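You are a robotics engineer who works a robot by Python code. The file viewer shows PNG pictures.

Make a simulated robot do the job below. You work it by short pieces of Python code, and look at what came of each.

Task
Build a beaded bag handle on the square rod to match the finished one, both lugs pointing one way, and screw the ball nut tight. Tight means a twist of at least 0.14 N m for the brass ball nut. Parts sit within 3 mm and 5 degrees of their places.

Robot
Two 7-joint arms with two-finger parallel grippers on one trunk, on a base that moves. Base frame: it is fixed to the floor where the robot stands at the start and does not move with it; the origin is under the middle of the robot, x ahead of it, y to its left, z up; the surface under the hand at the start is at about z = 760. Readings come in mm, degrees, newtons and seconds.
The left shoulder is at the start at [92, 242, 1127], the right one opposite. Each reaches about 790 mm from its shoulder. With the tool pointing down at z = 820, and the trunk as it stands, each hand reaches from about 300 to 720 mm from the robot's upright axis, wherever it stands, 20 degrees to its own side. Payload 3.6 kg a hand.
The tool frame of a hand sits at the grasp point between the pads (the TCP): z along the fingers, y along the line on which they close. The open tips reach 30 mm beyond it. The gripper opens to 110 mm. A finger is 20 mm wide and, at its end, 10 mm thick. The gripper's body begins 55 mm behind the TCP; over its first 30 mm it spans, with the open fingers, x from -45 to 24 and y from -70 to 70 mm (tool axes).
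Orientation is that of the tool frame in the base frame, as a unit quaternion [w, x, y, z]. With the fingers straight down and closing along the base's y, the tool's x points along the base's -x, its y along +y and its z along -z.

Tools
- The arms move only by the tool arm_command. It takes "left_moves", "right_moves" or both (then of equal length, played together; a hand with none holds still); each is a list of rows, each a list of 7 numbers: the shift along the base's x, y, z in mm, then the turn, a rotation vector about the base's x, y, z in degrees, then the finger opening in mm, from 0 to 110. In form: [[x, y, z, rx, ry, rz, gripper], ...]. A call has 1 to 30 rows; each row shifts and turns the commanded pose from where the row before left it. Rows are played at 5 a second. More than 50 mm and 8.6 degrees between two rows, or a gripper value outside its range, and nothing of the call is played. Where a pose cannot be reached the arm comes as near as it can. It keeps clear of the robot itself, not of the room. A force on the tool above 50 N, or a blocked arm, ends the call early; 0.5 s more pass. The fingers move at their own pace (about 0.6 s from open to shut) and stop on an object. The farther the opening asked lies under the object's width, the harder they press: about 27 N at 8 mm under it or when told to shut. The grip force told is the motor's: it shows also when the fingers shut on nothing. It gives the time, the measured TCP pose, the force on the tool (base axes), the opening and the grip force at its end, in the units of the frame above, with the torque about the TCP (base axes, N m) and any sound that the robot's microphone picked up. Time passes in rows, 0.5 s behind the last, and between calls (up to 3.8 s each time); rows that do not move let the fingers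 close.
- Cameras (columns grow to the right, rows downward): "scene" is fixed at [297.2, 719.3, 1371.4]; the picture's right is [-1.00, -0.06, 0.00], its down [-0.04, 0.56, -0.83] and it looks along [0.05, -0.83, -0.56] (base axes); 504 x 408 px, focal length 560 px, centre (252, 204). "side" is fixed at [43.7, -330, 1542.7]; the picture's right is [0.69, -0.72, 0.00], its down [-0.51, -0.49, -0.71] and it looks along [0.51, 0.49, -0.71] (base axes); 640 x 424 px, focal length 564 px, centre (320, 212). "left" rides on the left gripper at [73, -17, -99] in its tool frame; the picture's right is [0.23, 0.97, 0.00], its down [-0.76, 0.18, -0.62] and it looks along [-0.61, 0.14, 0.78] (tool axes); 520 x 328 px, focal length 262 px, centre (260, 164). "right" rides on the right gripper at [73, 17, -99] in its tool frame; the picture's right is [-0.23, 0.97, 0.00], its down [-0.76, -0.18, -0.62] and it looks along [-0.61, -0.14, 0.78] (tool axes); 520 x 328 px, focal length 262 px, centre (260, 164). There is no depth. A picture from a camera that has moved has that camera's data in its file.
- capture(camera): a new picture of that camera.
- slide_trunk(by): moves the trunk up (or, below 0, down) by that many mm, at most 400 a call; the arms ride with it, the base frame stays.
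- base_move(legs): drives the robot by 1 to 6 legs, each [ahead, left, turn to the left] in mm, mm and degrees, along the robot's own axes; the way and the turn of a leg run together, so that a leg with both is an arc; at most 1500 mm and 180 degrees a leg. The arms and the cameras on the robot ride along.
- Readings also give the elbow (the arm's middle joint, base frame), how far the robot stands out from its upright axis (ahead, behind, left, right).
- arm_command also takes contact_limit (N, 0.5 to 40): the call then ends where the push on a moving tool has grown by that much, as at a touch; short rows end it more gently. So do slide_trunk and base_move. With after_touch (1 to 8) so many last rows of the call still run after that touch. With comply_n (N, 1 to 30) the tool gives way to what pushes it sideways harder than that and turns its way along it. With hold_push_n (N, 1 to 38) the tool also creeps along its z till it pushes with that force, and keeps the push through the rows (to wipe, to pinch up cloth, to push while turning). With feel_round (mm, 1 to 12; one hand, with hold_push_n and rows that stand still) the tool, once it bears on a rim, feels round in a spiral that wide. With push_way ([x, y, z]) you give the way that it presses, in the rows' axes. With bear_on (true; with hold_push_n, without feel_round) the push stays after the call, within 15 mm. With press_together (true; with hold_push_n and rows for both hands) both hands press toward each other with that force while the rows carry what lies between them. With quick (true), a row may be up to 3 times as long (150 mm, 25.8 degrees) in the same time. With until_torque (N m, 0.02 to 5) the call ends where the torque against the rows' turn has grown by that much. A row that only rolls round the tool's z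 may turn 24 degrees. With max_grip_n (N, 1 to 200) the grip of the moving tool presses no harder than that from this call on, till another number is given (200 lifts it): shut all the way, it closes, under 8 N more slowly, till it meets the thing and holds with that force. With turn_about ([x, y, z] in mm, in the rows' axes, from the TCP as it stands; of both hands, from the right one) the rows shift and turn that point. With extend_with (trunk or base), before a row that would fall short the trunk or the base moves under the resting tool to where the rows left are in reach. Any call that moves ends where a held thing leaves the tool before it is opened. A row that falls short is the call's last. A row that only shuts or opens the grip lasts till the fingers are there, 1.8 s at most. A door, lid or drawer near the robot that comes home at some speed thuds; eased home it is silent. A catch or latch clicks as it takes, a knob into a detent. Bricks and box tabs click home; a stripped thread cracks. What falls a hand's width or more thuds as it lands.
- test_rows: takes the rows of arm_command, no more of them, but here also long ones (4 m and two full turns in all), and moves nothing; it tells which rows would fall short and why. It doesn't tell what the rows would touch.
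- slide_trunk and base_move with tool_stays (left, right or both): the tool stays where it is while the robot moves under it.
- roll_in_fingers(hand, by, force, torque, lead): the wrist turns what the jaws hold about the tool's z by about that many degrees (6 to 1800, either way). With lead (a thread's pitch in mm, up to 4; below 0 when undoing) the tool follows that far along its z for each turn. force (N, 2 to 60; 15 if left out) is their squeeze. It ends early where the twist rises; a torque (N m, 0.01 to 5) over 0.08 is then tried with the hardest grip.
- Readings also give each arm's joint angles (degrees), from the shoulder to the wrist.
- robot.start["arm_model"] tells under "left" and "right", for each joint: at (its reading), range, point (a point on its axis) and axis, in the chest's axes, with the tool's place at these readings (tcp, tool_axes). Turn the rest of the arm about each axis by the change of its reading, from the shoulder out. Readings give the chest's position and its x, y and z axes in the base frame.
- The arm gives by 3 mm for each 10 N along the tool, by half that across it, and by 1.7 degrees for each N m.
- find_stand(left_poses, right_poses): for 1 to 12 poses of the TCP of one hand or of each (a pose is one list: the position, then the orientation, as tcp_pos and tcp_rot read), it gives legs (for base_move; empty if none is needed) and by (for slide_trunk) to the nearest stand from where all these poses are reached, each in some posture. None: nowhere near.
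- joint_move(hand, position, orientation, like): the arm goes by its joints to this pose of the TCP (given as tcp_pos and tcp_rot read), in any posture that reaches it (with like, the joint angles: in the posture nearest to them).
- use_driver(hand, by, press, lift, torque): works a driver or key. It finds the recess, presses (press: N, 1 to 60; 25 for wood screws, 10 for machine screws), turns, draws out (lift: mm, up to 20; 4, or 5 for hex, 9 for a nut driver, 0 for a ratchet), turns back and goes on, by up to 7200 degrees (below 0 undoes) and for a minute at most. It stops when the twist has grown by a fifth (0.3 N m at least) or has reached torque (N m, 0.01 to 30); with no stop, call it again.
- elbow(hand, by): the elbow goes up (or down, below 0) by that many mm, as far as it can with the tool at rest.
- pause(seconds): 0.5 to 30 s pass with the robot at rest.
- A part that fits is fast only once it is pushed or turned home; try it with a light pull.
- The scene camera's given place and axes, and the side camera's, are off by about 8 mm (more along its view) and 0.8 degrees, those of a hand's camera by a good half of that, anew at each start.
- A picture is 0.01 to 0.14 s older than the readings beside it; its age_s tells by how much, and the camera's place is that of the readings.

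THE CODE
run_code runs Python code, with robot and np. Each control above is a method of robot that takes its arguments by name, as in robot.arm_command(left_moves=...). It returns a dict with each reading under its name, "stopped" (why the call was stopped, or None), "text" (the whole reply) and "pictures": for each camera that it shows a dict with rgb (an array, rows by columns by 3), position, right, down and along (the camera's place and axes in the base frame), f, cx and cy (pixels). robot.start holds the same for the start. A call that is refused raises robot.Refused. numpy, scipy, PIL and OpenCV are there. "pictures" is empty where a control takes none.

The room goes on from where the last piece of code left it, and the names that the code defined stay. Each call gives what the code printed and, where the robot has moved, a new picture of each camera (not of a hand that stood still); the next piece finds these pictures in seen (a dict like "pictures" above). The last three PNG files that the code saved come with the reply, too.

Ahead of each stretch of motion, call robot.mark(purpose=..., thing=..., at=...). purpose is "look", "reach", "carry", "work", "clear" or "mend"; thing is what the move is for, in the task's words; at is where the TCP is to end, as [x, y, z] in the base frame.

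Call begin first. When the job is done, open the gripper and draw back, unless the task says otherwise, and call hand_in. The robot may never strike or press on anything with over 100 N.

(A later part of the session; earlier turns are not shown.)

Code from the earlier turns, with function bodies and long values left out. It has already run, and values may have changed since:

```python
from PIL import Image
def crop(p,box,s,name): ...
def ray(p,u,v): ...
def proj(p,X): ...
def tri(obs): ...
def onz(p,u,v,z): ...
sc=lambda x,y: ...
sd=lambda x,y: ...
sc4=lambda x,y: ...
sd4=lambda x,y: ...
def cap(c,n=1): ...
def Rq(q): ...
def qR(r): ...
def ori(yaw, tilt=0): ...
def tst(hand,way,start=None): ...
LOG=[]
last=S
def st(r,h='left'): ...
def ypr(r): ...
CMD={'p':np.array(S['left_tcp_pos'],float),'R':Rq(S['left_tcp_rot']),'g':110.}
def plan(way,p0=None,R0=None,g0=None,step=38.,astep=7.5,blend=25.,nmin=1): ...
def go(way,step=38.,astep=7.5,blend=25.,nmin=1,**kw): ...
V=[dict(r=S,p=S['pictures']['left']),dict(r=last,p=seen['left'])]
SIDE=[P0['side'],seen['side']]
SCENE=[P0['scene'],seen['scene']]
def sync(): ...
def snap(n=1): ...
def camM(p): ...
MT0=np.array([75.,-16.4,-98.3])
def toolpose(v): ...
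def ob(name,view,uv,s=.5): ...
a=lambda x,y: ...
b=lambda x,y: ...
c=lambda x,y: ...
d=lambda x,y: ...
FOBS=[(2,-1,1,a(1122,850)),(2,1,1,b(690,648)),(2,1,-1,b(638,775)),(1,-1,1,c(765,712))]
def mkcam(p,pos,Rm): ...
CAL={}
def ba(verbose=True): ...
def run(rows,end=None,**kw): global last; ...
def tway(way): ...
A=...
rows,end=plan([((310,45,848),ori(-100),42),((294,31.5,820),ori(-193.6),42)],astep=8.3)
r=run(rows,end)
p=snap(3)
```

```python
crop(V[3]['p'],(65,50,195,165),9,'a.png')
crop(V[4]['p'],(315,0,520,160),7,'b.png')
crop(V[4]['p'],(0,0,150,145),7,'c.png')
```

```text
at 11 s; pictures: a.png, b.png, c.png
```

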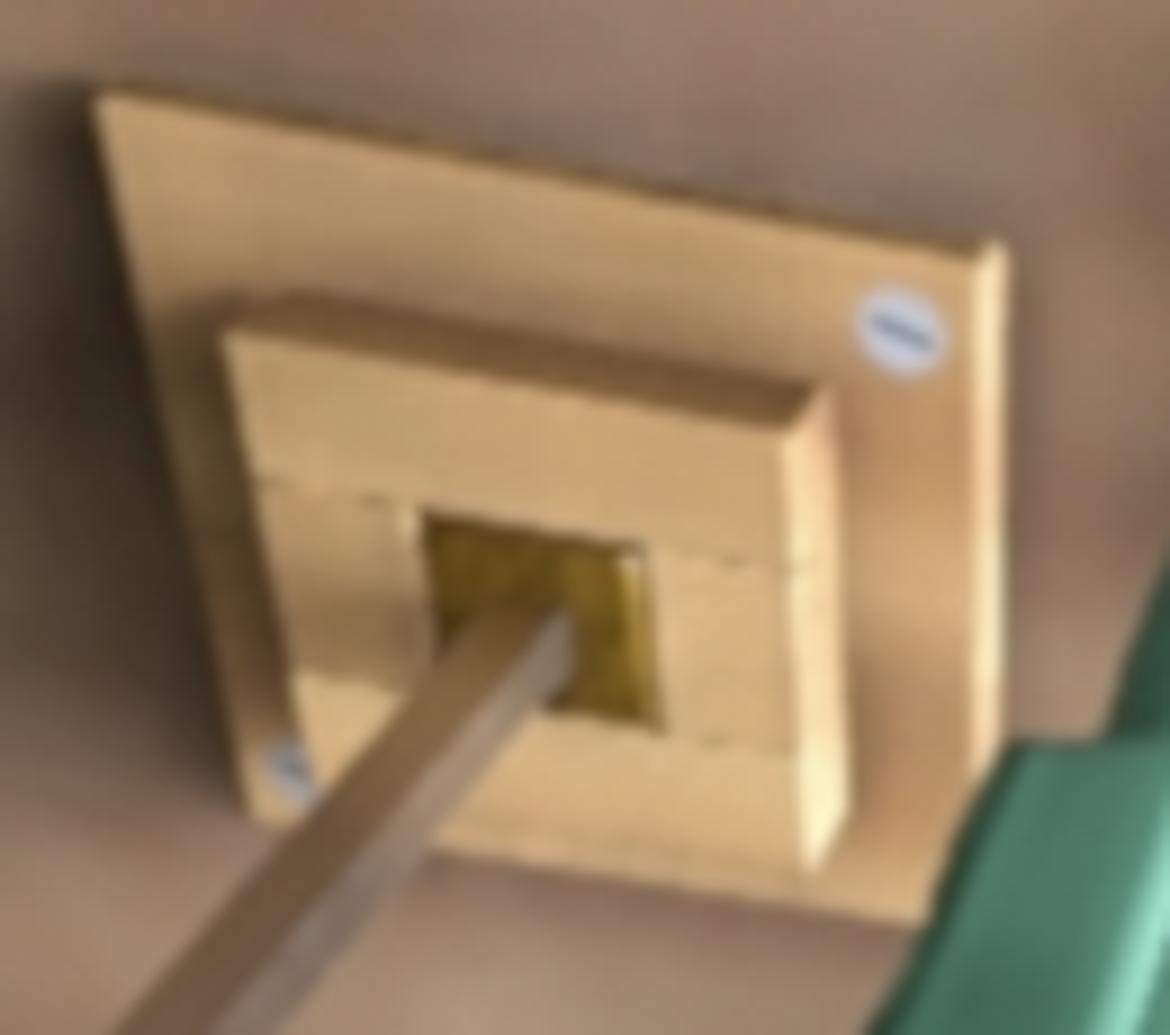

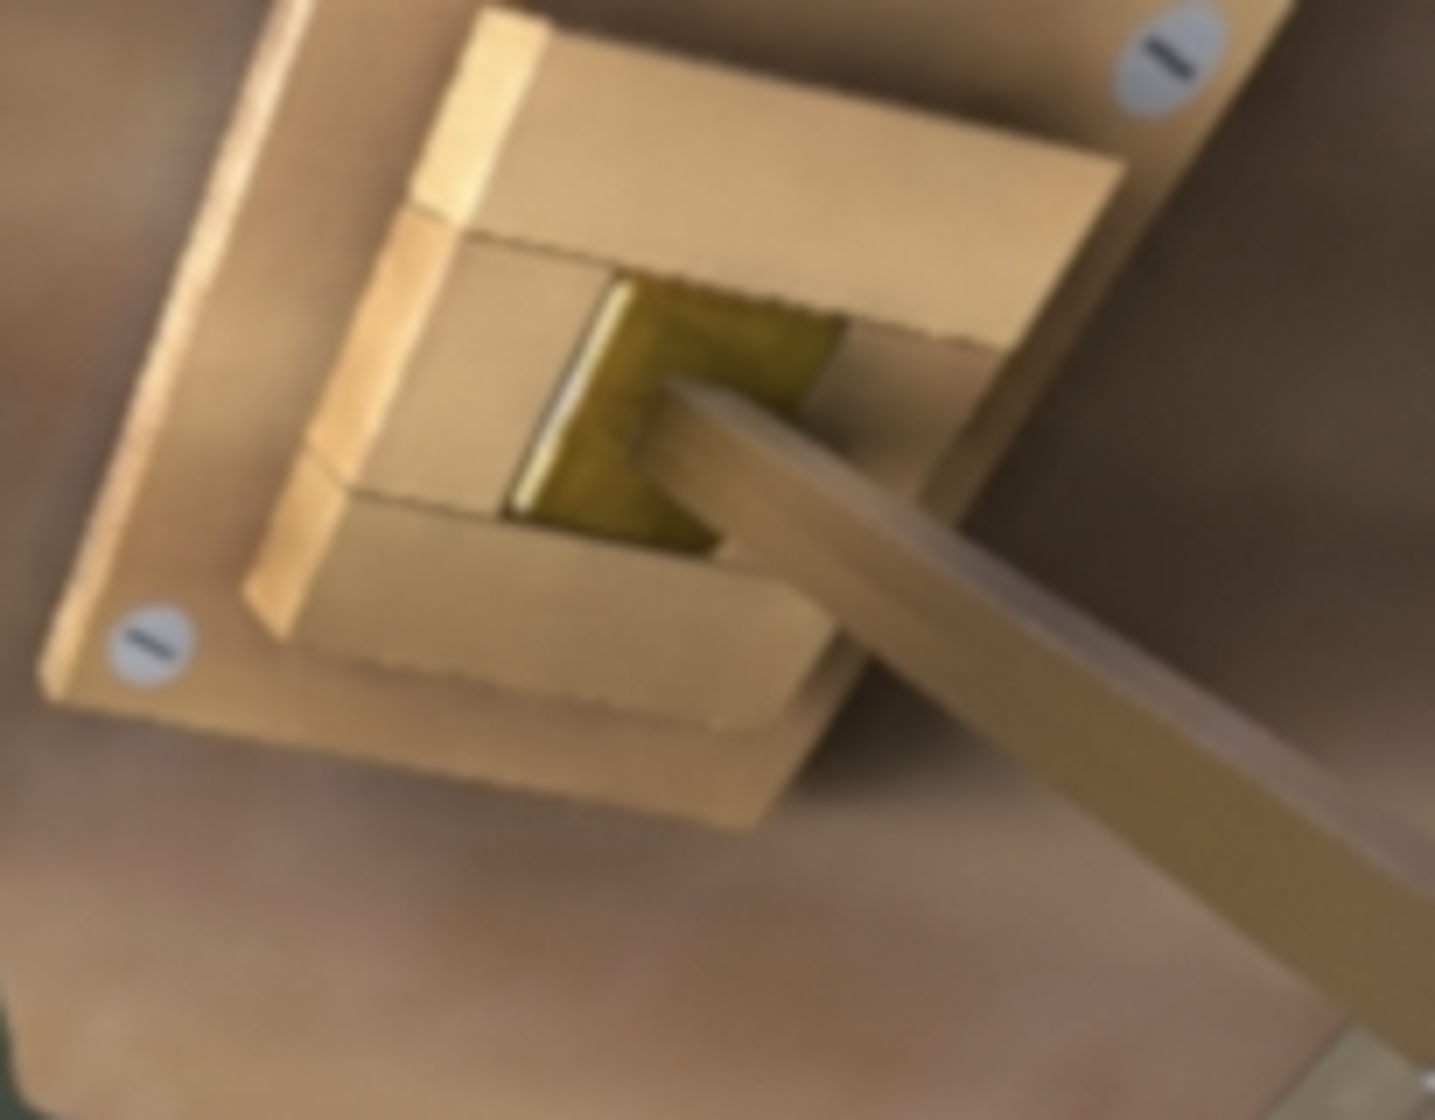

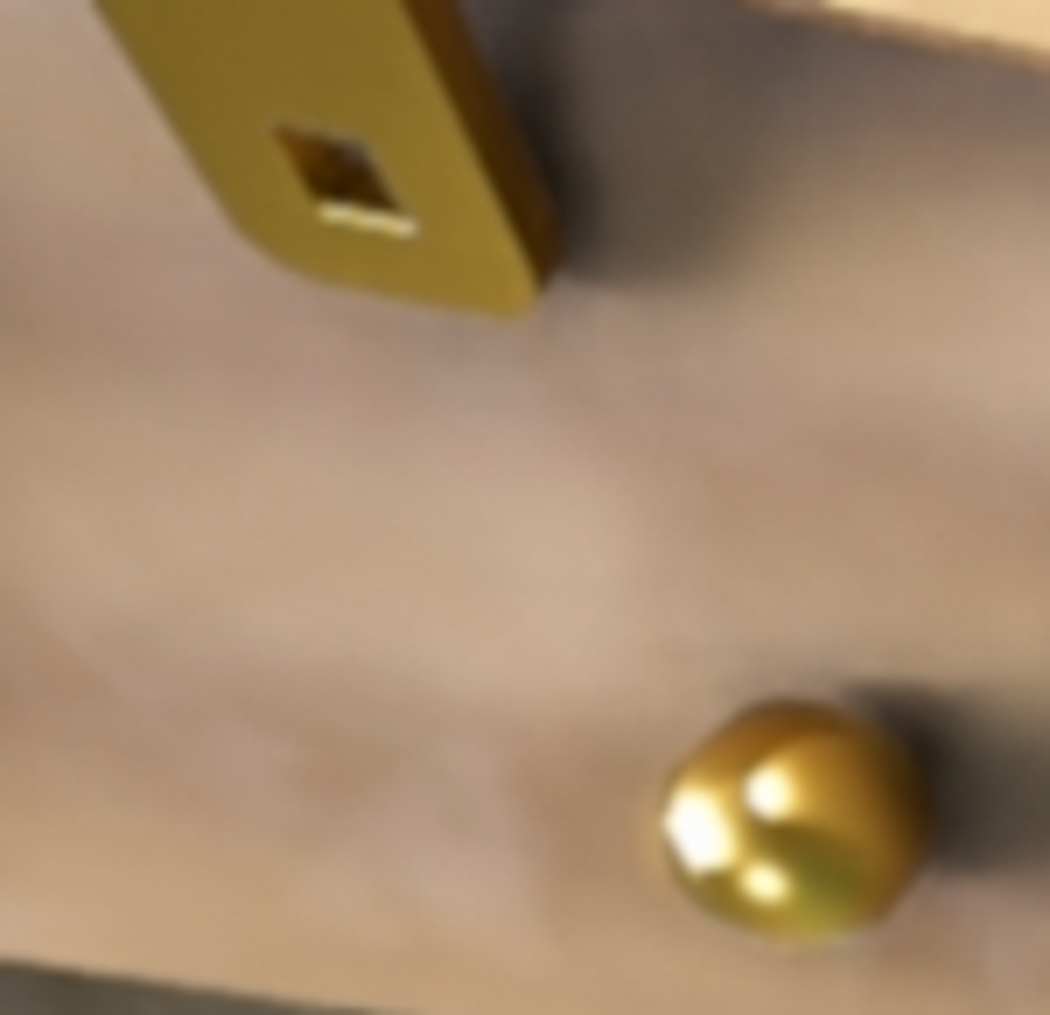

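```python
import cv2
z6=lambda x,y:(150+x/6,20+y/6); z3=lambda x,y:(x/3,y/3); a9=lambda x,y:(65+x/9,50+y/9); b7=lambda x,y:(315+x/7,y/7); c7=lambda x,y:(x/7,y/7); a8=lambda x,y:(65+x/8,y/8)
for k,uv in dict(scr1=a9(902,331),scr3=z6(669,772),lugA_sq=z6(502,272),lugA_slot=z6(460,513),lugB_sq=z6(1249,682),lugB_slot=z6(1184,899),basec1=a9(975,262),basec4=a9(96,100),ball=z3(1073,201),scr2=a9(294,771),
   bk1=a9(783,433),bk4=a9(222,335),bk2=a9(808,874),pk1=a9(648,545),pk2=a9(667,733),pk4=a9(400,502),sm1=a9(790,570)).items(): ob(k,3,uv,.4)
for k,uv in dict(scr1=b7(151,645),scr2=b7(1169,60),lugA_sq=z6(603,572),lugA_slot=z6(671,286),basec1=b7(62,702),basec4=b7(757,830),ball=c7(797,822),lugB_sq=c7(342,178),
   bk1=b7(288,640),bk2=b7(553,22),bk3=b7(1127,160),pk1=b7(503,517),pk2=b7(617,265),sm1=b7(352,490),bk4=b7(765,735)).items(): ob(k,4,uv,.4)
for k,uv in dict(basec4=a8(85,162),bk4=a8(187,358),bk1=a8(636,458),bk2=a8(655,843),pk1=a8(528,553),pk2=a8(540,717),sm1=a8(640,574)).items(): ob(k,2,uv)
for k,uv in dict(bk1=sd(644,757),bk4=sd(766,918),bk3=sd(938,808)).items(): ob(k,'side',uv,.5)
for k,uv in dict(bk1=sc(506,530),bk2=sc(335,505),bk4=sc(548,430),basec4=sc(609,443)).items(): ob(k,'scene',uv,.5)
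FOBS+=[(3,-1,1,z6(397,530)),(3,1,1,z6(884,643)),(3,1,-1,z6(828,800)),(4,-1,1,z6(408,540)),(4,1,1,z6(873,636)),(4,1,-1,z6(808,800))]
LEVEL=[['mat1','mat2','mat3'],['basec1','basec2','basec3','basec4'],['scr1','scr2'],['lugA_sq','lugA_slot'],['bk1','bk2','bk3','bk4','pk1','pk2','sm1']]
ba()
def camof(v):
    t,Rt=toolpose(v); return mkcam(v['p'],t+Rt.apply(CAL['mt']),Rt*CAL['mr'])
def ortho(cam,c,ex,ey,w,h,s=12,grid=5):
    """picture of plane through c spanned by ex (right), ey (up); s px per mm"""
    c,ex,ey=[np.array(q,float) for q in (c,ex,ey)]
    u=(np.arange(int(w*s))+.5)/s-w/2; v=h/2-(np.arange(int(h*s))+.5)/s
    X=c+u[None,:,None]*ex+v[:,None,None]*ey
    uv=(proj(cam,X)-.5).astype(np.float32)
    im=cv2.remap(np.ascontiguousarray(cam['rgb']),uv[...,0],uv[...,1],cv2.INTER_CUBIC)
    if grid:
        for gx in np.arange(-(w//2//grid)*grid,w/2,grid):
            for gy in np.arange(-(h//2//grid)*grid,h/2,grid):
                cv2.circle(im,(int((gx+w/2)*s),int((h/2-gy)*s)),3 if gx==0 and gy==0 else 1,(255,0,0) if gx==0 or gy==0 else (0,255,255),-1)
    return im
def ax(y): y=np.radians(y); return np.array([np.cos(y),np.sin(y),0]),np.array([-np.sin(y),np.cos(y),0])
X=CAL['X']; dv=X['lugA_slot']-X['lugA_sq']; ya=np.degrees(np.arctan2(dv[1],dv[0])); print('lug yaw',ya,np.linalg.norm(dv))
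ex,ey=ax(ya)
Image.fromarray(np.vstack([ortho(CAL['C'][i],X['lugA_sq']+15*ex,ex,ey,80,34,12) for i in (2,3,4)])).save('a.png')
cc=(X['bk1']+X['bk2']+X['bk3']+X['bk4'])/4; print('stand centre',cc,(X['scr1']+X['scr2'])/2)
for u,w in (('bk1','bk2'),('bk4','bk3'),('basec1','basec2'),('basec4','basec3'),('bk4','bk1'),('bk3','bk2'),('basec4','basec1'),('basec3','basec2')):
    dv=X[w]-X[u]; print(u,w,np.degrees(np.arctan2(dv[1],dv[0])).round(2),np.linalg.norm(dv).round(1))
ex,ey=ax(-11.3)
Image.fromarray(np.hstack([ortho(CAL['C'][i],cc,ex,ey,50,50,10) for i in (2,3,4)])).save('b.png')
```

```text
mount [ 76.06 -14.77 -97.68] [-0.03  0.56 -0.08] +- [0.61 0.42 0.89 0.09 0.17 0.18] side [  1.46  10.44 -12.43  -0.     0.42  -0.22] scene [-5.67  0.52 -3.76 -0.85  0.42  0.19] fing [-0.35 -0.15] cost 55.7 362
ball [291.3 122.  766. ] [0.5 0.4 1.1] [('scene', 0.2, 0.3), ('side', -0.4, 0.2), (2, -0.0, -0.2), (3, -0.3, 0.4), (4, -0.1, 0.1)]
lugA_sq [290.6  33.2 764.4] [0.5 0.4 1.1] [('scene', -0.5, -0.0), ('side', 0.0, 0.2), (2, 0.7, 0.3), (3, 0.3, 0.1), (4, 0.7, 0.6)]
lugA_slot [321.5  25.8 764.5] [0.5 0.4 1.1] [('scene', -0.3, 0.2), ('side', 0.0, -0.1), (2, 0.4, -0.2), (3, 0.1, -0.1), (4, 0.4, -0.0)]
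lugB_sq [345.4 134.9 768.1] [0.6 0.5 1.1] [('scene', 0.1, -0.2), ('side', 0.3, 0.2), (2, -0.2, -0.5), (3, 0.3, 0.0), (4, -0.0, -0.1)]
lugB_slot [374.9 128.7 779.9] [0.7 0.5 1.1] [('scene', -0.3, 0.1), ('side', -0.1, -0.0), (2, -0.3, -0.2), (1, -0.5, -0.0), (3, 0.3, -0.0)]
rodbase [328.3 -52.5 774.6] [0.8 0.7 1.3] [('scene', 0.1, 0.0), ('side', 0.1, -0.1)]
scr1 [306.3 -19.5 764.4] [0.6 0.4 1.1] [('scene', 0.2, -0.1), ('side', -0.1, -0.2), (2, 0.3, -0.3), (3, -0.0, -0.1), (4, 0.1, -0.2)]
scr2 [349.4 -85.5 764.4] [0.7 0.6 1.1] [('scene', 0.2, -0.0), ('side', -0.0, 0.2), (3, 0.8, 0.1), (4, 0.3, 0.2)]
scr3 [365.1  53.7 761.2] [0.7 0.4 1.2] [('scene', 0.1, -0.1), ('side', 0.2, -0.2), (2, 0.1, -0.1), (3, 0.0, -0.1)]
basec1 [300.8 -12.3 764. ] [0.5 0.4 1.1] [('scene', 0.0, -0.2), ('side', 0.1, 0.3), (2, -0.3, -0.1), (3, 0.1, 0.1), (4, -0.3, -0.0)]
basec2 [368.5 -25.5 764. ] [0.8 0.6 1.1] [('scene', 0.2, -0.7), ('side', 0.3, -0.2), (2, 0.4, -0.3)]
basec3 [354.3 -92.8 764. ] [0.9 0.8 1.1] [('scene', 0.1, -0.4), ('side', -0.1, -0.2)]
mat1 [415.7 -46.5 761.7] [0.9 0.7 1.2] [('scene', -0.3, -0.0), ('side', -0.3, 0.2), (1, -0.1, 0.1)]
mat2 [452.1 132.5 761.7] [0.9 0.7 1.2] [('scene', 0.2, 0.3), ('side', 0.0, -0.2), (1, -0.5, 0.0)]
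mat3 [551.2 -73.7 761.6] [1.3 1.1 1.2] [('scene', -0.1, 0.1), ('side', -0.1, -0.2), (1, -0.2, -0.2), (0, -0.1, 0.0)]
green1 [443.6 -29.  770.2] [0.9 0.7 1.2] [('scene', -0.0, 0.1), ('side', 0.0, 0.3), (1, 0.2, 0.1)]
blue1 [452.7  16.  770.2] [0.9 0.7 1.2] [('scene', 0.1, -0.0), ('side', 0.2, 0.1), (2, -0.1, 0.2), (1, 0.3, -0.1)]
or1 [460.2  62.  770.2] [0.9 0.6 1.2] [('scene', 0.1, 0.0), ('side', 0.2, -0.0), (2, 0.1, 0.1), (1, 0.1, -0.2)]
blk1 [470.8 105.5 770.2] [0.9 0.7 1.2] [('scene', 0.2, -0.0), ('side', -0.0, 0.1), (2, -0.0, 0.3), (1, 0.2, 0.2)]
wh1 [488.7 -37.5 770.2] [1.  0.9 1.2] [('scene', -0.1, 0.2), ('side', 0.2, 0.3), (1, 0.2, -0.1)]
blk2 [498.8   1.4 770.2] [1.  0.8 1.2] [('scene', 0.1, -0.0), ('side', -0.2, 0.1), (2, -0.2, 0.3), (1, 0.1, 0.2)]
red [506.9  51.7 770.2] [1.  0.8 1.2] [('scene', -0.1, -0.1), ('side', -0.1, 0.0), (2, -0.0, -0.1)]
or2 [521.3 100.8 770.2] [1.  0.8 1.2] [('scene', 0.1, -0.2), ('side', -0.0, -0.1), (2, 0.1, 0.3), (1, 0.2, -0.2), (0, -0.1, 0.1)]
blue2 [533.5 -47.1 770.2] [1.2 1.  1.2] [('scene', 0.1, -0.1), ('side', 0.0, 0.0), (1, 0.1, 0.1)]
green2 [541.3   1.9 770.2] [1.1 1.  1.2] [('scene', -0.0, -0.1), ('side', 0.0, 0.1), (0, 0.1, -0.0)]
or3 [551.8  42.7 770.2] [1.1 1.  1.2] [('scene', -0.0, 0.1), ('side', 0.0, 0.0), (0, -0.0, -0.0)]
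wh2 [571.8  85.3 770.2] [1.2 1.  1.2] [('scene', -0.1, 0.1), ('side', 0.1, -0.2), (0, -0.2, -0.3)]
basec4 [287.4 -78.8 764.1] [0.7 0.6 1.1] [(3, -0.3, -0.5), (4, -0.1, -0.3), (2, 0.1, 0.4), ('scene', -0.3, 0.4)]
bk1 [311.  -27.2 775. ] [0.6 0.5 1.1] [(3, -0.1, 0.2), (4, -0.0, 0.0), (2, -0.1, -0.3), ('side', 0.1, -0.2), ('scene', 0.1, 0.5)]
bk4 [302.3 -69.  775.1] [0.6 0.6 1.1] [(3, 0.2, -0.3), (4, 0.4, -0.2), (2, 0.1, -0.1), ('side', -0.5, -0.1), ('scene', 0.0, 0.2)]
bk2 [353.8 -35.6 775.1] [0.6 0.5 1.1] [(3, -0.2, -0.2), (4, -0.1, -0.0), (2, 0.1, 0.2), ('scene', -0.3, -0.2)]
pk1 [320.9 -41.3 775.1] [0.6 0.5 1.1] [(3, -0.5, 0.2), (4, -0.8, -0.2), (2, -0.6, -0.1)]
pk2 [338.8 -44.6 775.1] [0.6 0.5 1.1] [(3, -0.4, -0.0), (4, -0.2, -0.1), (2, -0.0, 0.0)]
sm1 [323.  -29.6 775.1] [0.6 0.5 1.1] [(3, -0.1, -0.0), (4, 0.0, 0.0), (2, 0.1, 0.1)]
bk3 [345.  -77.8 775. ] [0.7 0.6 1.1] [(4, 0.1, 0.1), ('side', -0.0, -1.1)]
2 -1 1 [0.2 0.8]
2 1 1 [-0.8 -1.2]
2 1 -1 [-1.2  0.6]
1 -1 1 [0.4 1. ]
3 -1 1 [0.9 1.2]
3 1 1 [-0.6 -1. ]
3 1 -1 [-1.4  0.3]
4 -1 1 [ 1.2 -0. ]
4 1 1 [-0.8 -0.2]
4 1 -1 [ 0.1 -0. ]
[[-0.12 -0.19  0.03 -0.06  0.03 -0.02]
 [ 0.06  0.07 -0.12  0.02 -0.    0.03]
 [-0.16  0.45 -0.04  0.04 -0.03  0.  ]
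 [-0.33  0.02  0.27  0.02  0.01 -0.06]
 [ 0.96 -0.34 -0.09  0.   -0.02  0.03]]
lug yaw -13.4664588881158 31.776820115003733
stand centre [328.00005065 -52.40324999 775.05905132] [327.84382774 -52.47581369 764.38586425]
bk1 bk2 -11.03 43.6
bk4 bk3 -11.68 43.6
basec1 basec2 -11.02 69.0
basec4 basec3 -11.79 68.4
bk4 bk1 78.3 42.6
bk3 bk2 78.23 43.1
basec4 basec1 78.66 67.8
basec3 basec2 78.11 68.8
at 11 s; pictures: a.png, b.png
```

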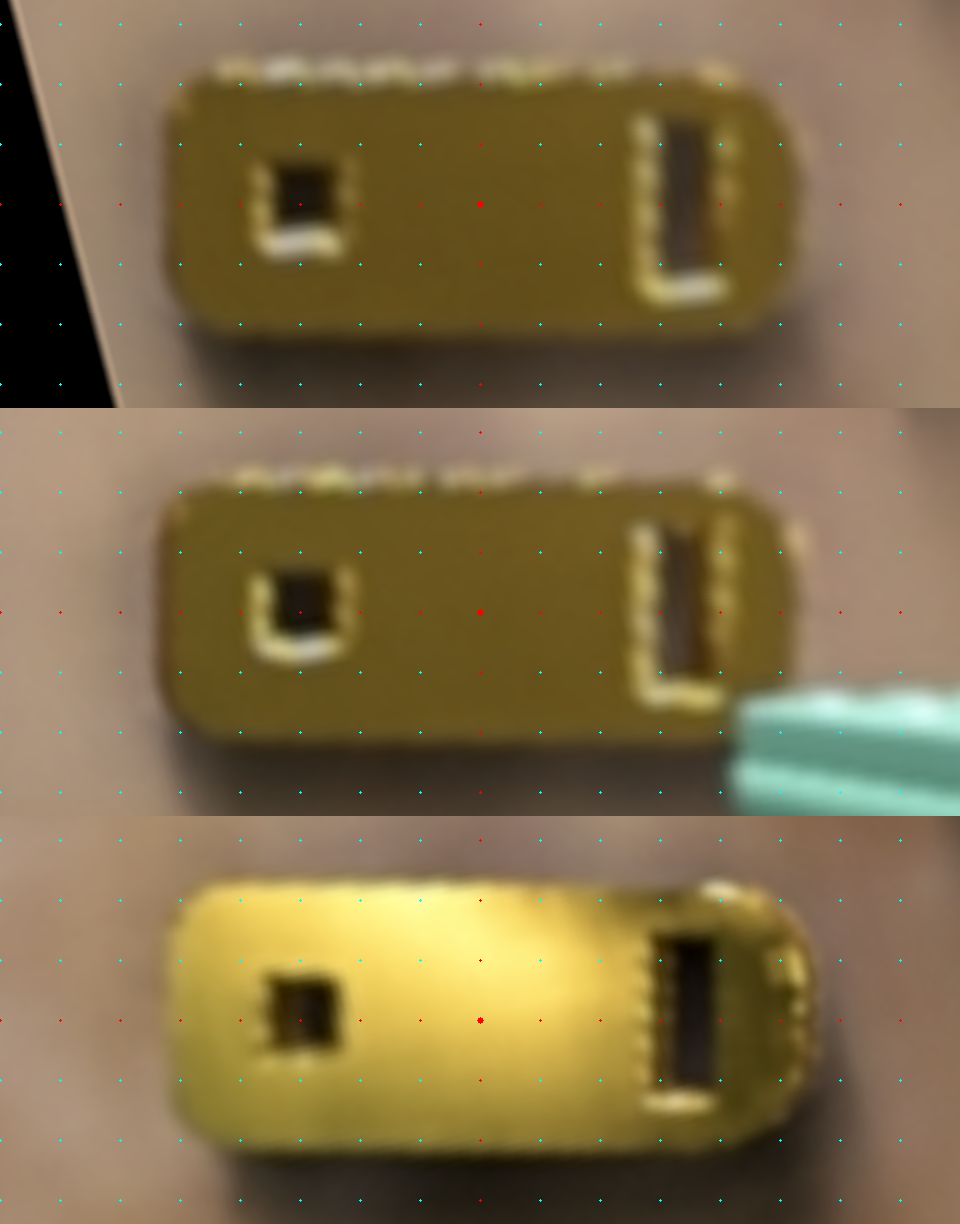

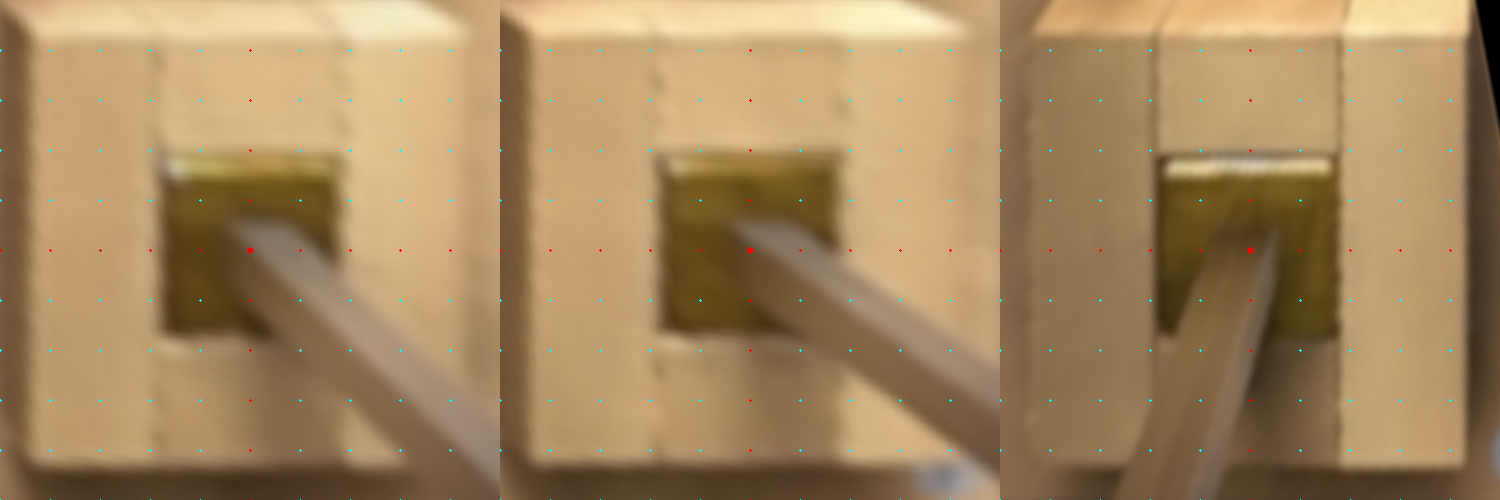

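```python
for v in V:
    Rt=toolpose(v)[1]; print(v['r']['left_tcp_pos'],(v['p']['position']-Rt.apply(MT0)).round(1),ypr(Rt).round(2),ypr(Rq(v['r']['left_tcp_rot'])).round(2))
X=CAL['X']
for z in (757,758,759,760,761): print(z,(proj(CAL['C'][4],[*X['basec1'][:2],z])-b7(38,672)).round(1),(proj(CAL['C'][3],[*X['basec1'][:2],z])-a9(1005,238)).round(1))
r=go([((291.8,34.3,798),ori(-193.4),33)],step=15)
rows=[[0,0,-2,0,0,0,33]]*7+[[0,0,1.2,0,0,0,33]]
r=run(rows,contact_limit=3,after_touch=1)
print(r['text'])
p=snap(2); crop(p,(170,50,350,200),7,'a.png')
```

```text
[495.3, 258.9, 1154.2] [ 494.9  258.6 1153.5] [-0.02  0.1  -0.03] [-0.    0.11 -0.11]
[407.9, 156.4, 1014.2] [ 408.3  157.7 1014.4] [-6.09 -0.22  0.  ] [-6.07 -0.23  0.01]
[324.5, 62.7, 899.4] [324.6  62.1 899.9] [-12.17   0.23   0.06] [-12.17   0.24   0.09]
[308.5, 47.7, 858.6] [309.   47.4 858.9] [-12.93   0.37   0.32] [-12.86   0.38   0.3 ]
[292.6, 30.9, 819.9] [290.   31.7 820.2] [165.95  -0.42  -0.28] [165.98  -0.38  -0.3 ]
757 [ 1.1 -0.4] [-1.  -0.5]
758 [1.4 0.2] [-1.3 -0. ]
759 [1.7 0.9] [-1.6  0.4]
760 [2.  1.5] [-1.9  0.9]
761 [2.3 2.2] [-2.3  1.4]
t 11.9 pos [290.8, 32.2, 797.3] ypr [165.99  -0.5   -0.29] F [-0.1, -0.5, -0.3] M [-0.02, -0.03, -0.03] w 32.9 gf 0.0 stop None
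   > left joints allow a turn about the tool's z of: [130.0, -180.0]
t 14.3 pos [290.9, 33.3, 791.7] ypr [165.99  -0.5   -0.29] F [0.1, 0.0, -0.2] M [0.01, 0.01, -0.01] w 32.9 gf 0.0 stop None
   > left joints allow a turn about the tool's z of: [130.0, -220.0]
   > a touch in row 6; it went on from row 8
clock: 14.3
left_tcp_pos: [290.9, 33.3, 791.7]
left_tcp_rot: [-0.003, 0.993, -0.122, -0.004]
left_force: [0.1, 0.0, -0.2]
left_moment: [0.01, 0.01, -0.01]
left_grip_width: 32.9
left_gripper_force: 0.0
left_joint angles: [72.9, 18.4, -96.5, 126.2, 97.7, -115.5, -47.1]
left_elbow: [357.2, 312.1, 976.6]
right_tcp_pos: [397.3, -296.0, 1152.2]
right_tcp_rot: [0.0, 0.0, 1.0, 0.001]
right_force: [-0.3, 0.1, 0.1]
right_moment: [0.0, -0.01, -0.04]
right_grip_width: 109.7
right_gripper_force: 0.0
right_joint angles: [169.4, 55.8, -130.8, 113.9, -91.5, 117.1, -172.6]
right_elbow: [181.2, -487.2, 1299.7]
left joints allow a turn about the tool's z of: [130.0, -220.0]
a touch in row 6; it went on from row 8
trunk travel left (down, up): [-244.0, 519.0]
robot x, y, heading: [-0.5, -0.4, 0.2]
stands out: [450.0, 315.0, 376.0, 565.0]
chest position: [73.3, -0.7, 1129.9]
chest axes: [[0.9792, 0.0, -0.2027], [0.0, 1.0, 0.0001], [0.2027, -0.0001, 0.9792]]
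at 14 s; pictures: scene, left, side, a.png
```

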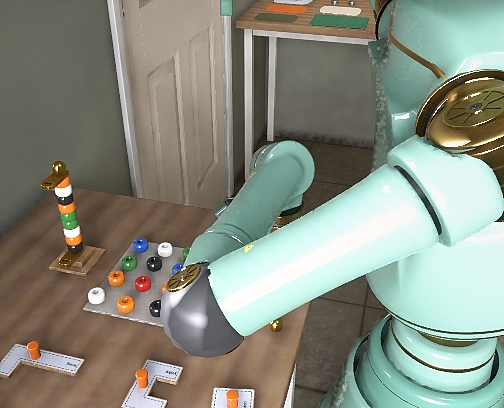

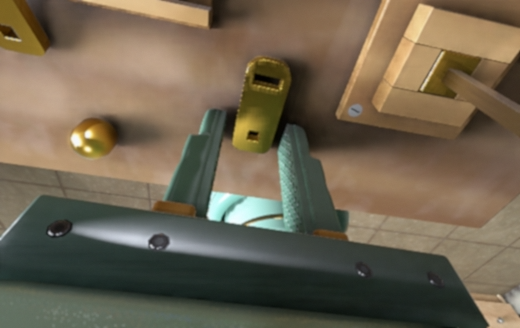

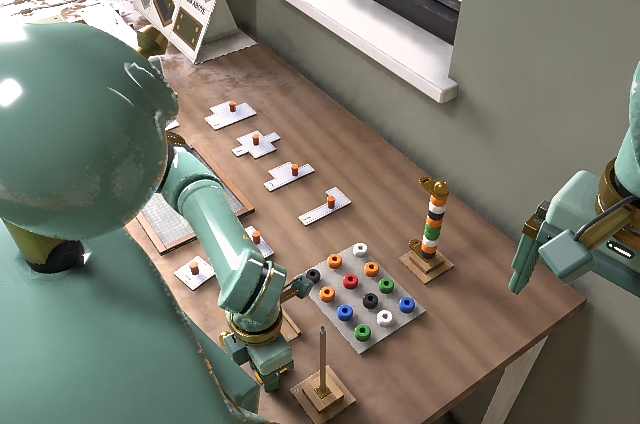

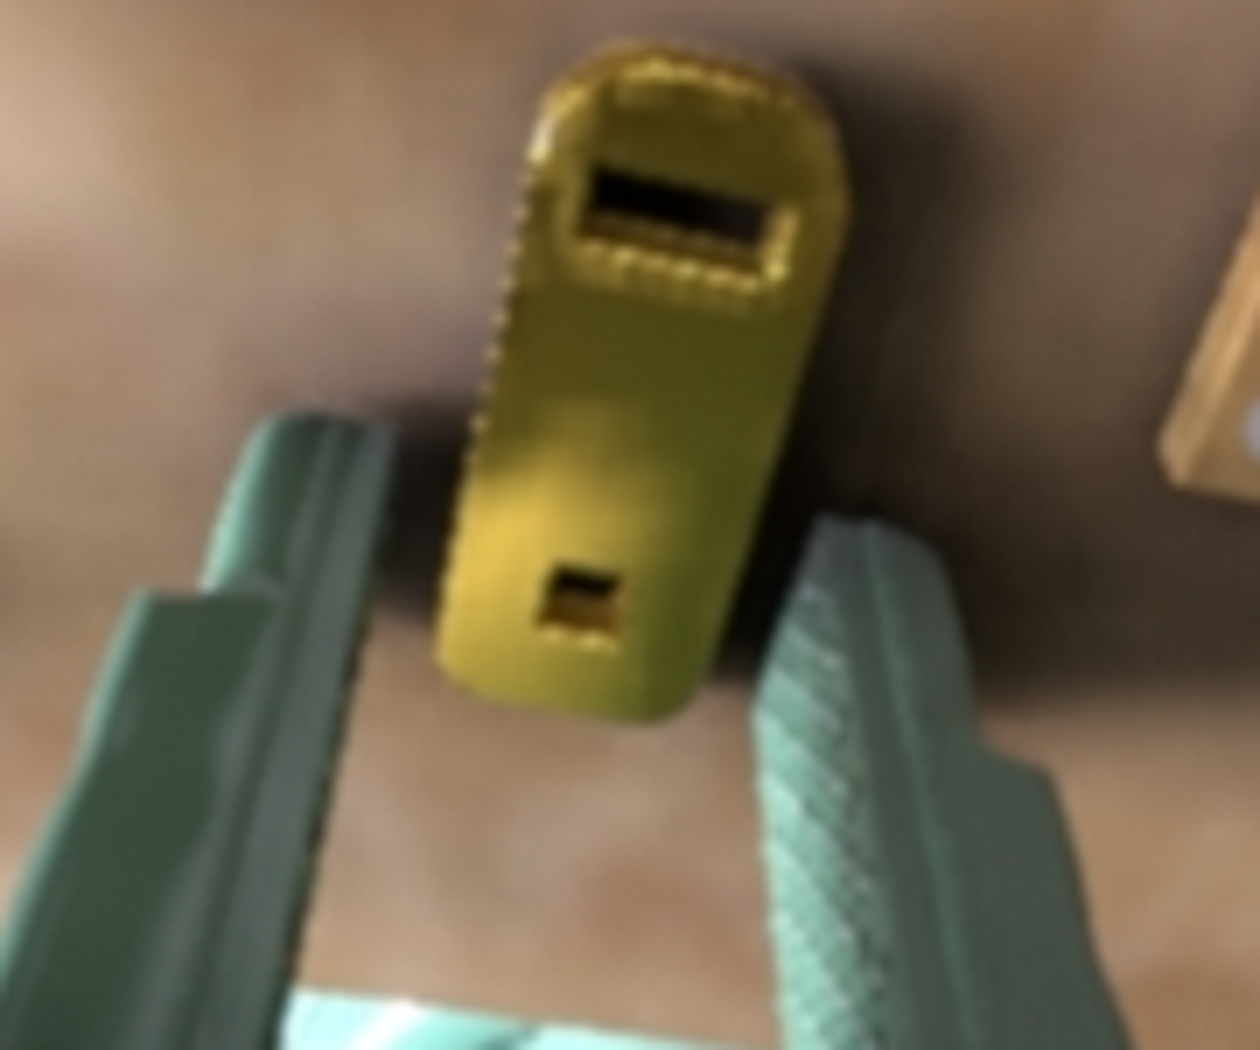

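```python
def toolcam(p): return mkcam(p,CAL['mt'],CAL['mr'])
z7=lambda x,y:(170+x/7,50+y/7)
print('hole in tool',onz(toolcam(p),*z7(582,602),26.5).round(2),'slot',onz(toolcam(p),*z7(680,228),26.5).round(2))
for k,uv in dict(lugA_sq=z7(582,602),lugA_slot=z7(680,228),basec1=z7(1178,484)).items(): ob(k,5,uv,.5)
FOBS+=[(5,-1,1,z7(397,428)),(5,1,1,z7(820,514)),(5,1,-1,z7(752,705))]
r=run([[0,0,-0.6,0,0,0,24],[0,0,0,0,0,0,0],[0,0,0,0,0,0,0]])
p=snap(2); crop(p,(170,50,350,200),7,'a.png'); crop(V[5]['p'],(325,0,520,150),6,'b.png')
```

```text
hole in tool [-0.04 -0.4  26.5 ] slot [31.12 -0.28 26.5 ]
t 15.3 pos [291.3, 33.7, 791.2] ypr [165.99  -0.38  -0.3 ] F [0.8, -0.2, 1.7] M [0.01, -0.1, 0.01] w 21.5 gf 27.2 stop None
   > left joints allow a turn about the tool's z of: [130.0, -220.0]
at 15 s; pictures: scene, left, side, a.png, b.png
```

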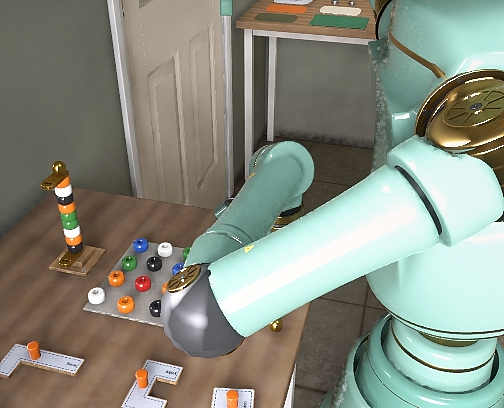

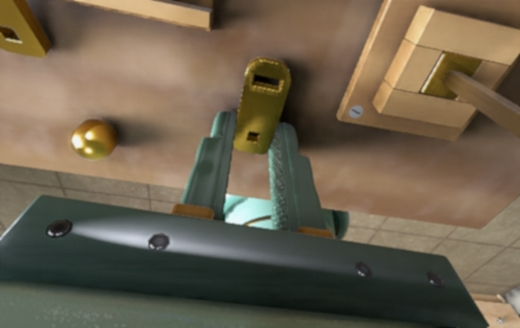

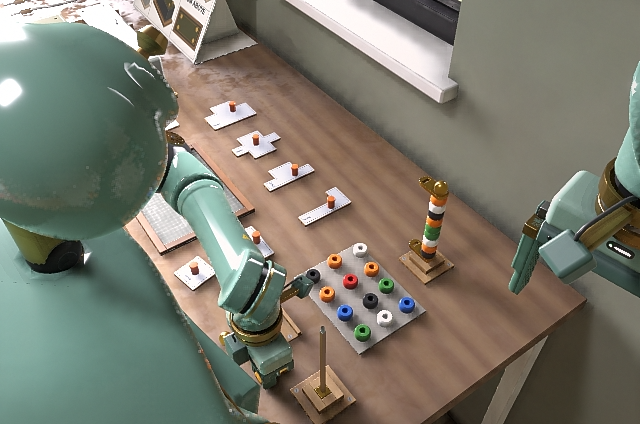

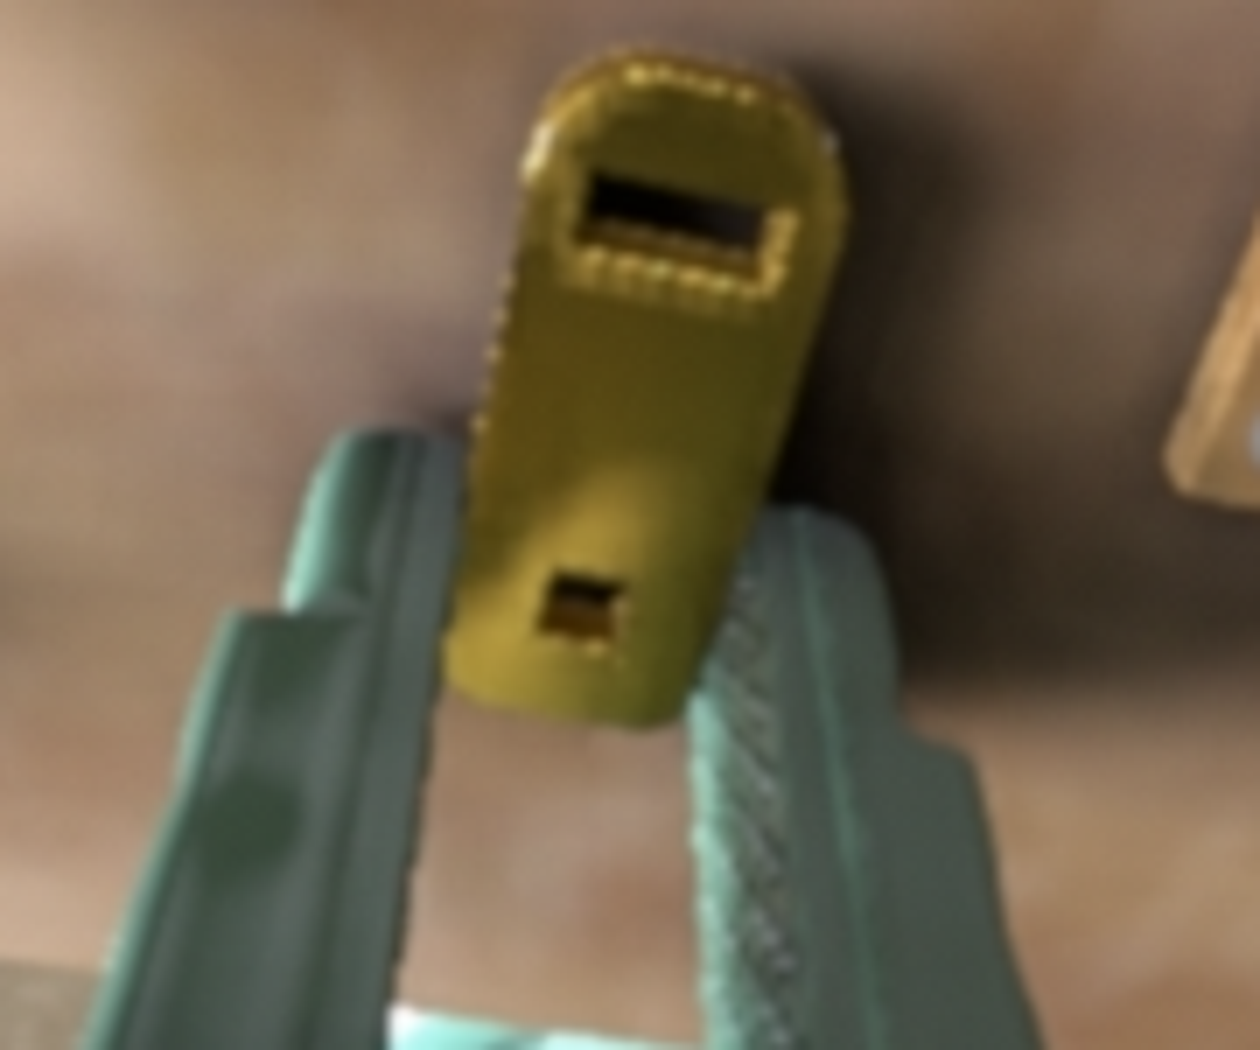

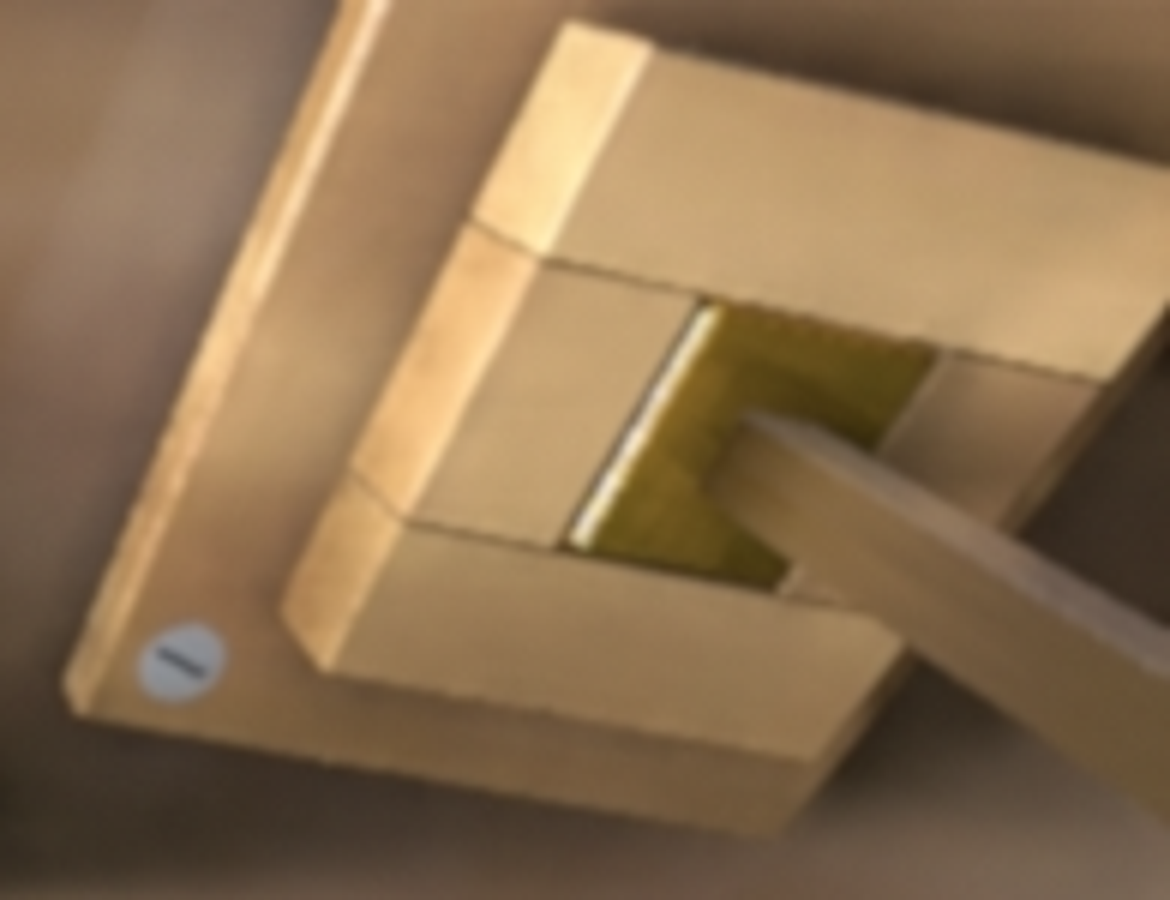

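```python
b6=lambda x,y:(325+x/6,y/6)
for k,uv in dict(scr1=b6(181,662),basec4=b6(775,838),bk1=b6(327,670),bk2=b6(657,43),bk4=b6(815,760),pk1=b6(556,549),pk2=b6(700,294),sm1=b6(405,520)).items(): ob(k,5,uv,.4)
ba(False); X=CAL['X']
cc=(X['bk1']+X['bk2']+X['bk3']+X['bk4'])/4; print('stand centre',cc.round(2),X['lugA_sq'].round(2),X['ball'].round(2),X['blk1'].round(2))
for z in range(925,955,3): print(z,proj(CAL['C']['side'],[*cc[:2],z]).round(1), end='; ')
Ps=cap('side',4)
im=crop(Ps,(308,318,338,348),30,'a.png')
crop(SCENE[2],(35,150,110,280),8,'b.png'); crop(SIDE[2],(395,170,460,290),8,'c.png')
```

```text
mount [ 76.16 -14.48 -97.75] [0.02 0.51 0.01] +- [0.56 0.39 0.81 0.09 0.16 0.18] side [  0.85  12.33 -12.42  -0.06   0.41  -0.33] scene [-5.02 -0.14 -3.61 -0.84  0.4   0.12] fing [-0.34 -0.15] cost 63.4 396
stand centre [327.77 -52.16 775.81] [290.61  33.48 764.97] [291.38 121.97 766.66] [470.68 105.28 770.82]
925 [322.8 333.5]; 928 [322.8 332.2]; 931 [322.8 330.8]; 934 [322.8 329.5]; 937 [322.8 328.1]; 940 [322.8 326.8]; 943 [322.8 325.4]; 946 [322.8 324. ]; 949 [322.8 322.6]; 952 [322.8 321.2];
at 15 s; pictures: a.png, b.png, c.png
```

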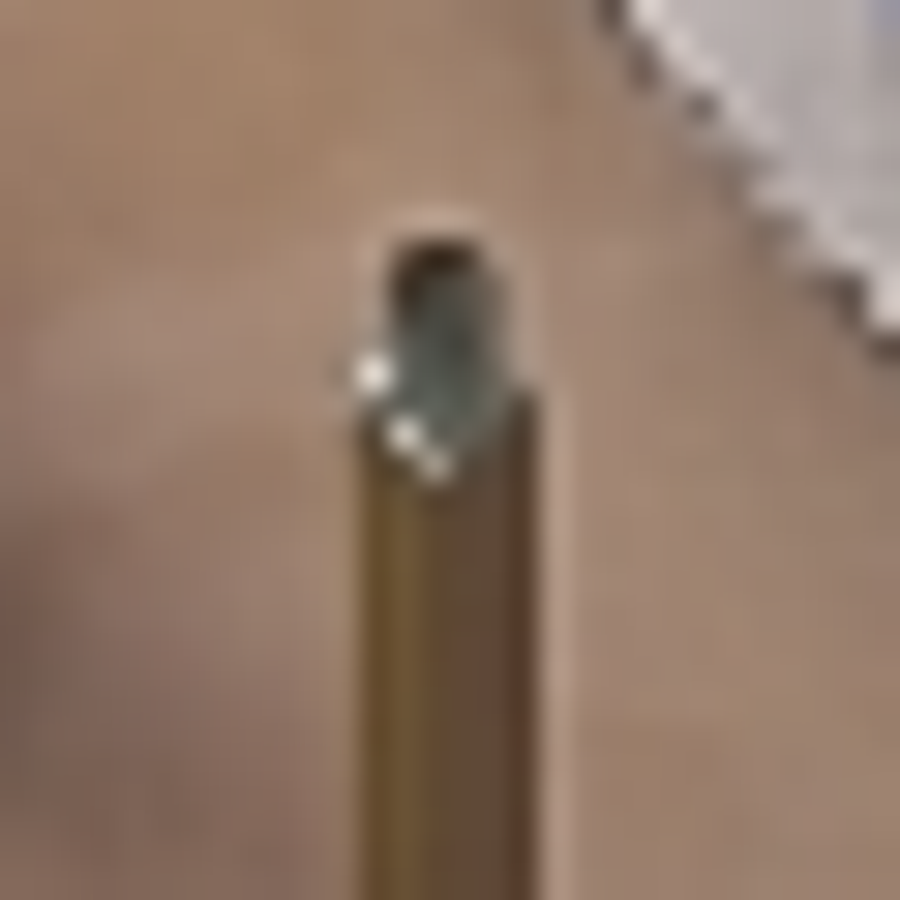

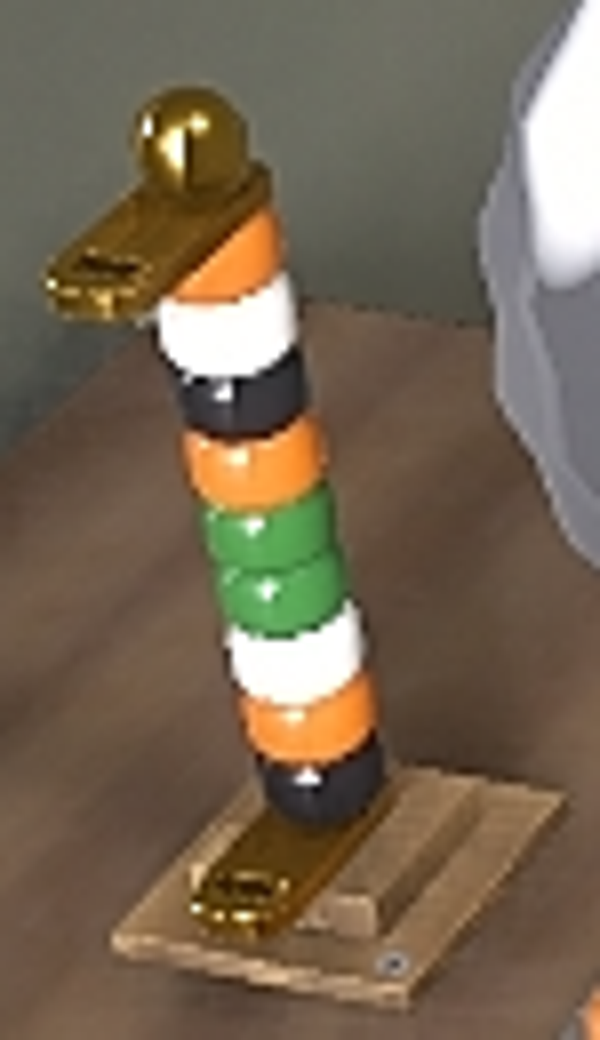

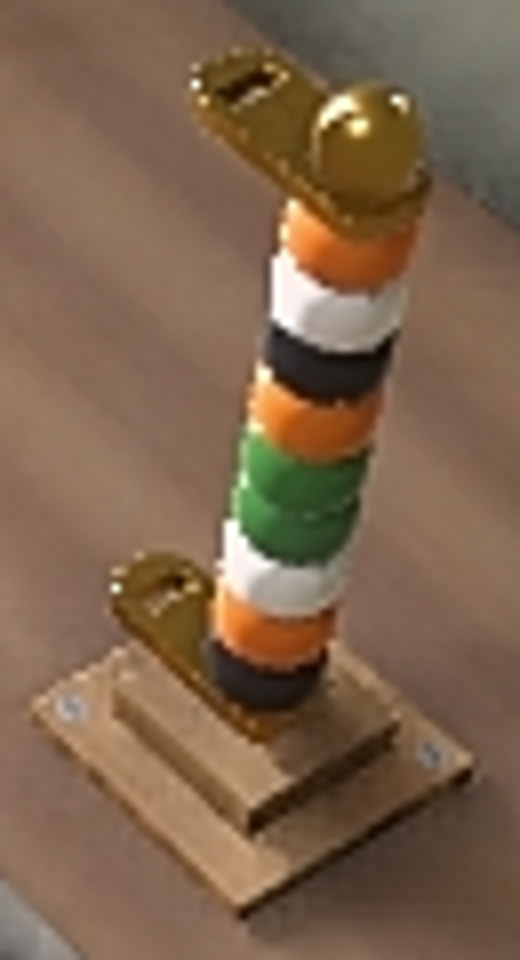

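```python
ROD=np.array([327.8,-52.2]); YAW=-101.5
ux,uy=ax(YAW+180)
robot.mark(purpose='carry',thing='first lug',at=[327.8,-52.2,895])
tgt=np.r_[ROD,982]+32*ux
rows,end=plan([((293,35,850),ori(-190),0),((312,22,965),ori(-135),0),(tgt,ori(YAW),0)],step=34,astep=7.5)
print(len(rows),robot.test_rows(left_moves=rows)['text'])
r=run(rows,end); print(tgt,r['left_joint angles'])
p=snap(3); crop(p,(170,50,350,200),7,'a.png'); crop(p,(0,0,520,240),3,'b.png')
Ps=cap('side',3); crop(Ps,(270,250,380,360),9,'c.png')
```

```text
15 every row is in reach
t 19.4 pos [332.6, -21.6, 981.3] ypr [-1.012e+02  2.000e-02  1.600e-01] F [0.0, -0.2, -1.2] M [0.0, 0.0, 0.0] w 21.5 gf 27.0 stop None
   > left joints allow a turn about the tool's z of: [250.0, -190.0]
[334.1797739  -20.84240945 982.        ] [116.5, 8.4, -93.3, 118.1, 132.6, -98.9, 37.7]
at 19 s; pictures: scene, left, side, a.png, b.png, c.png
```

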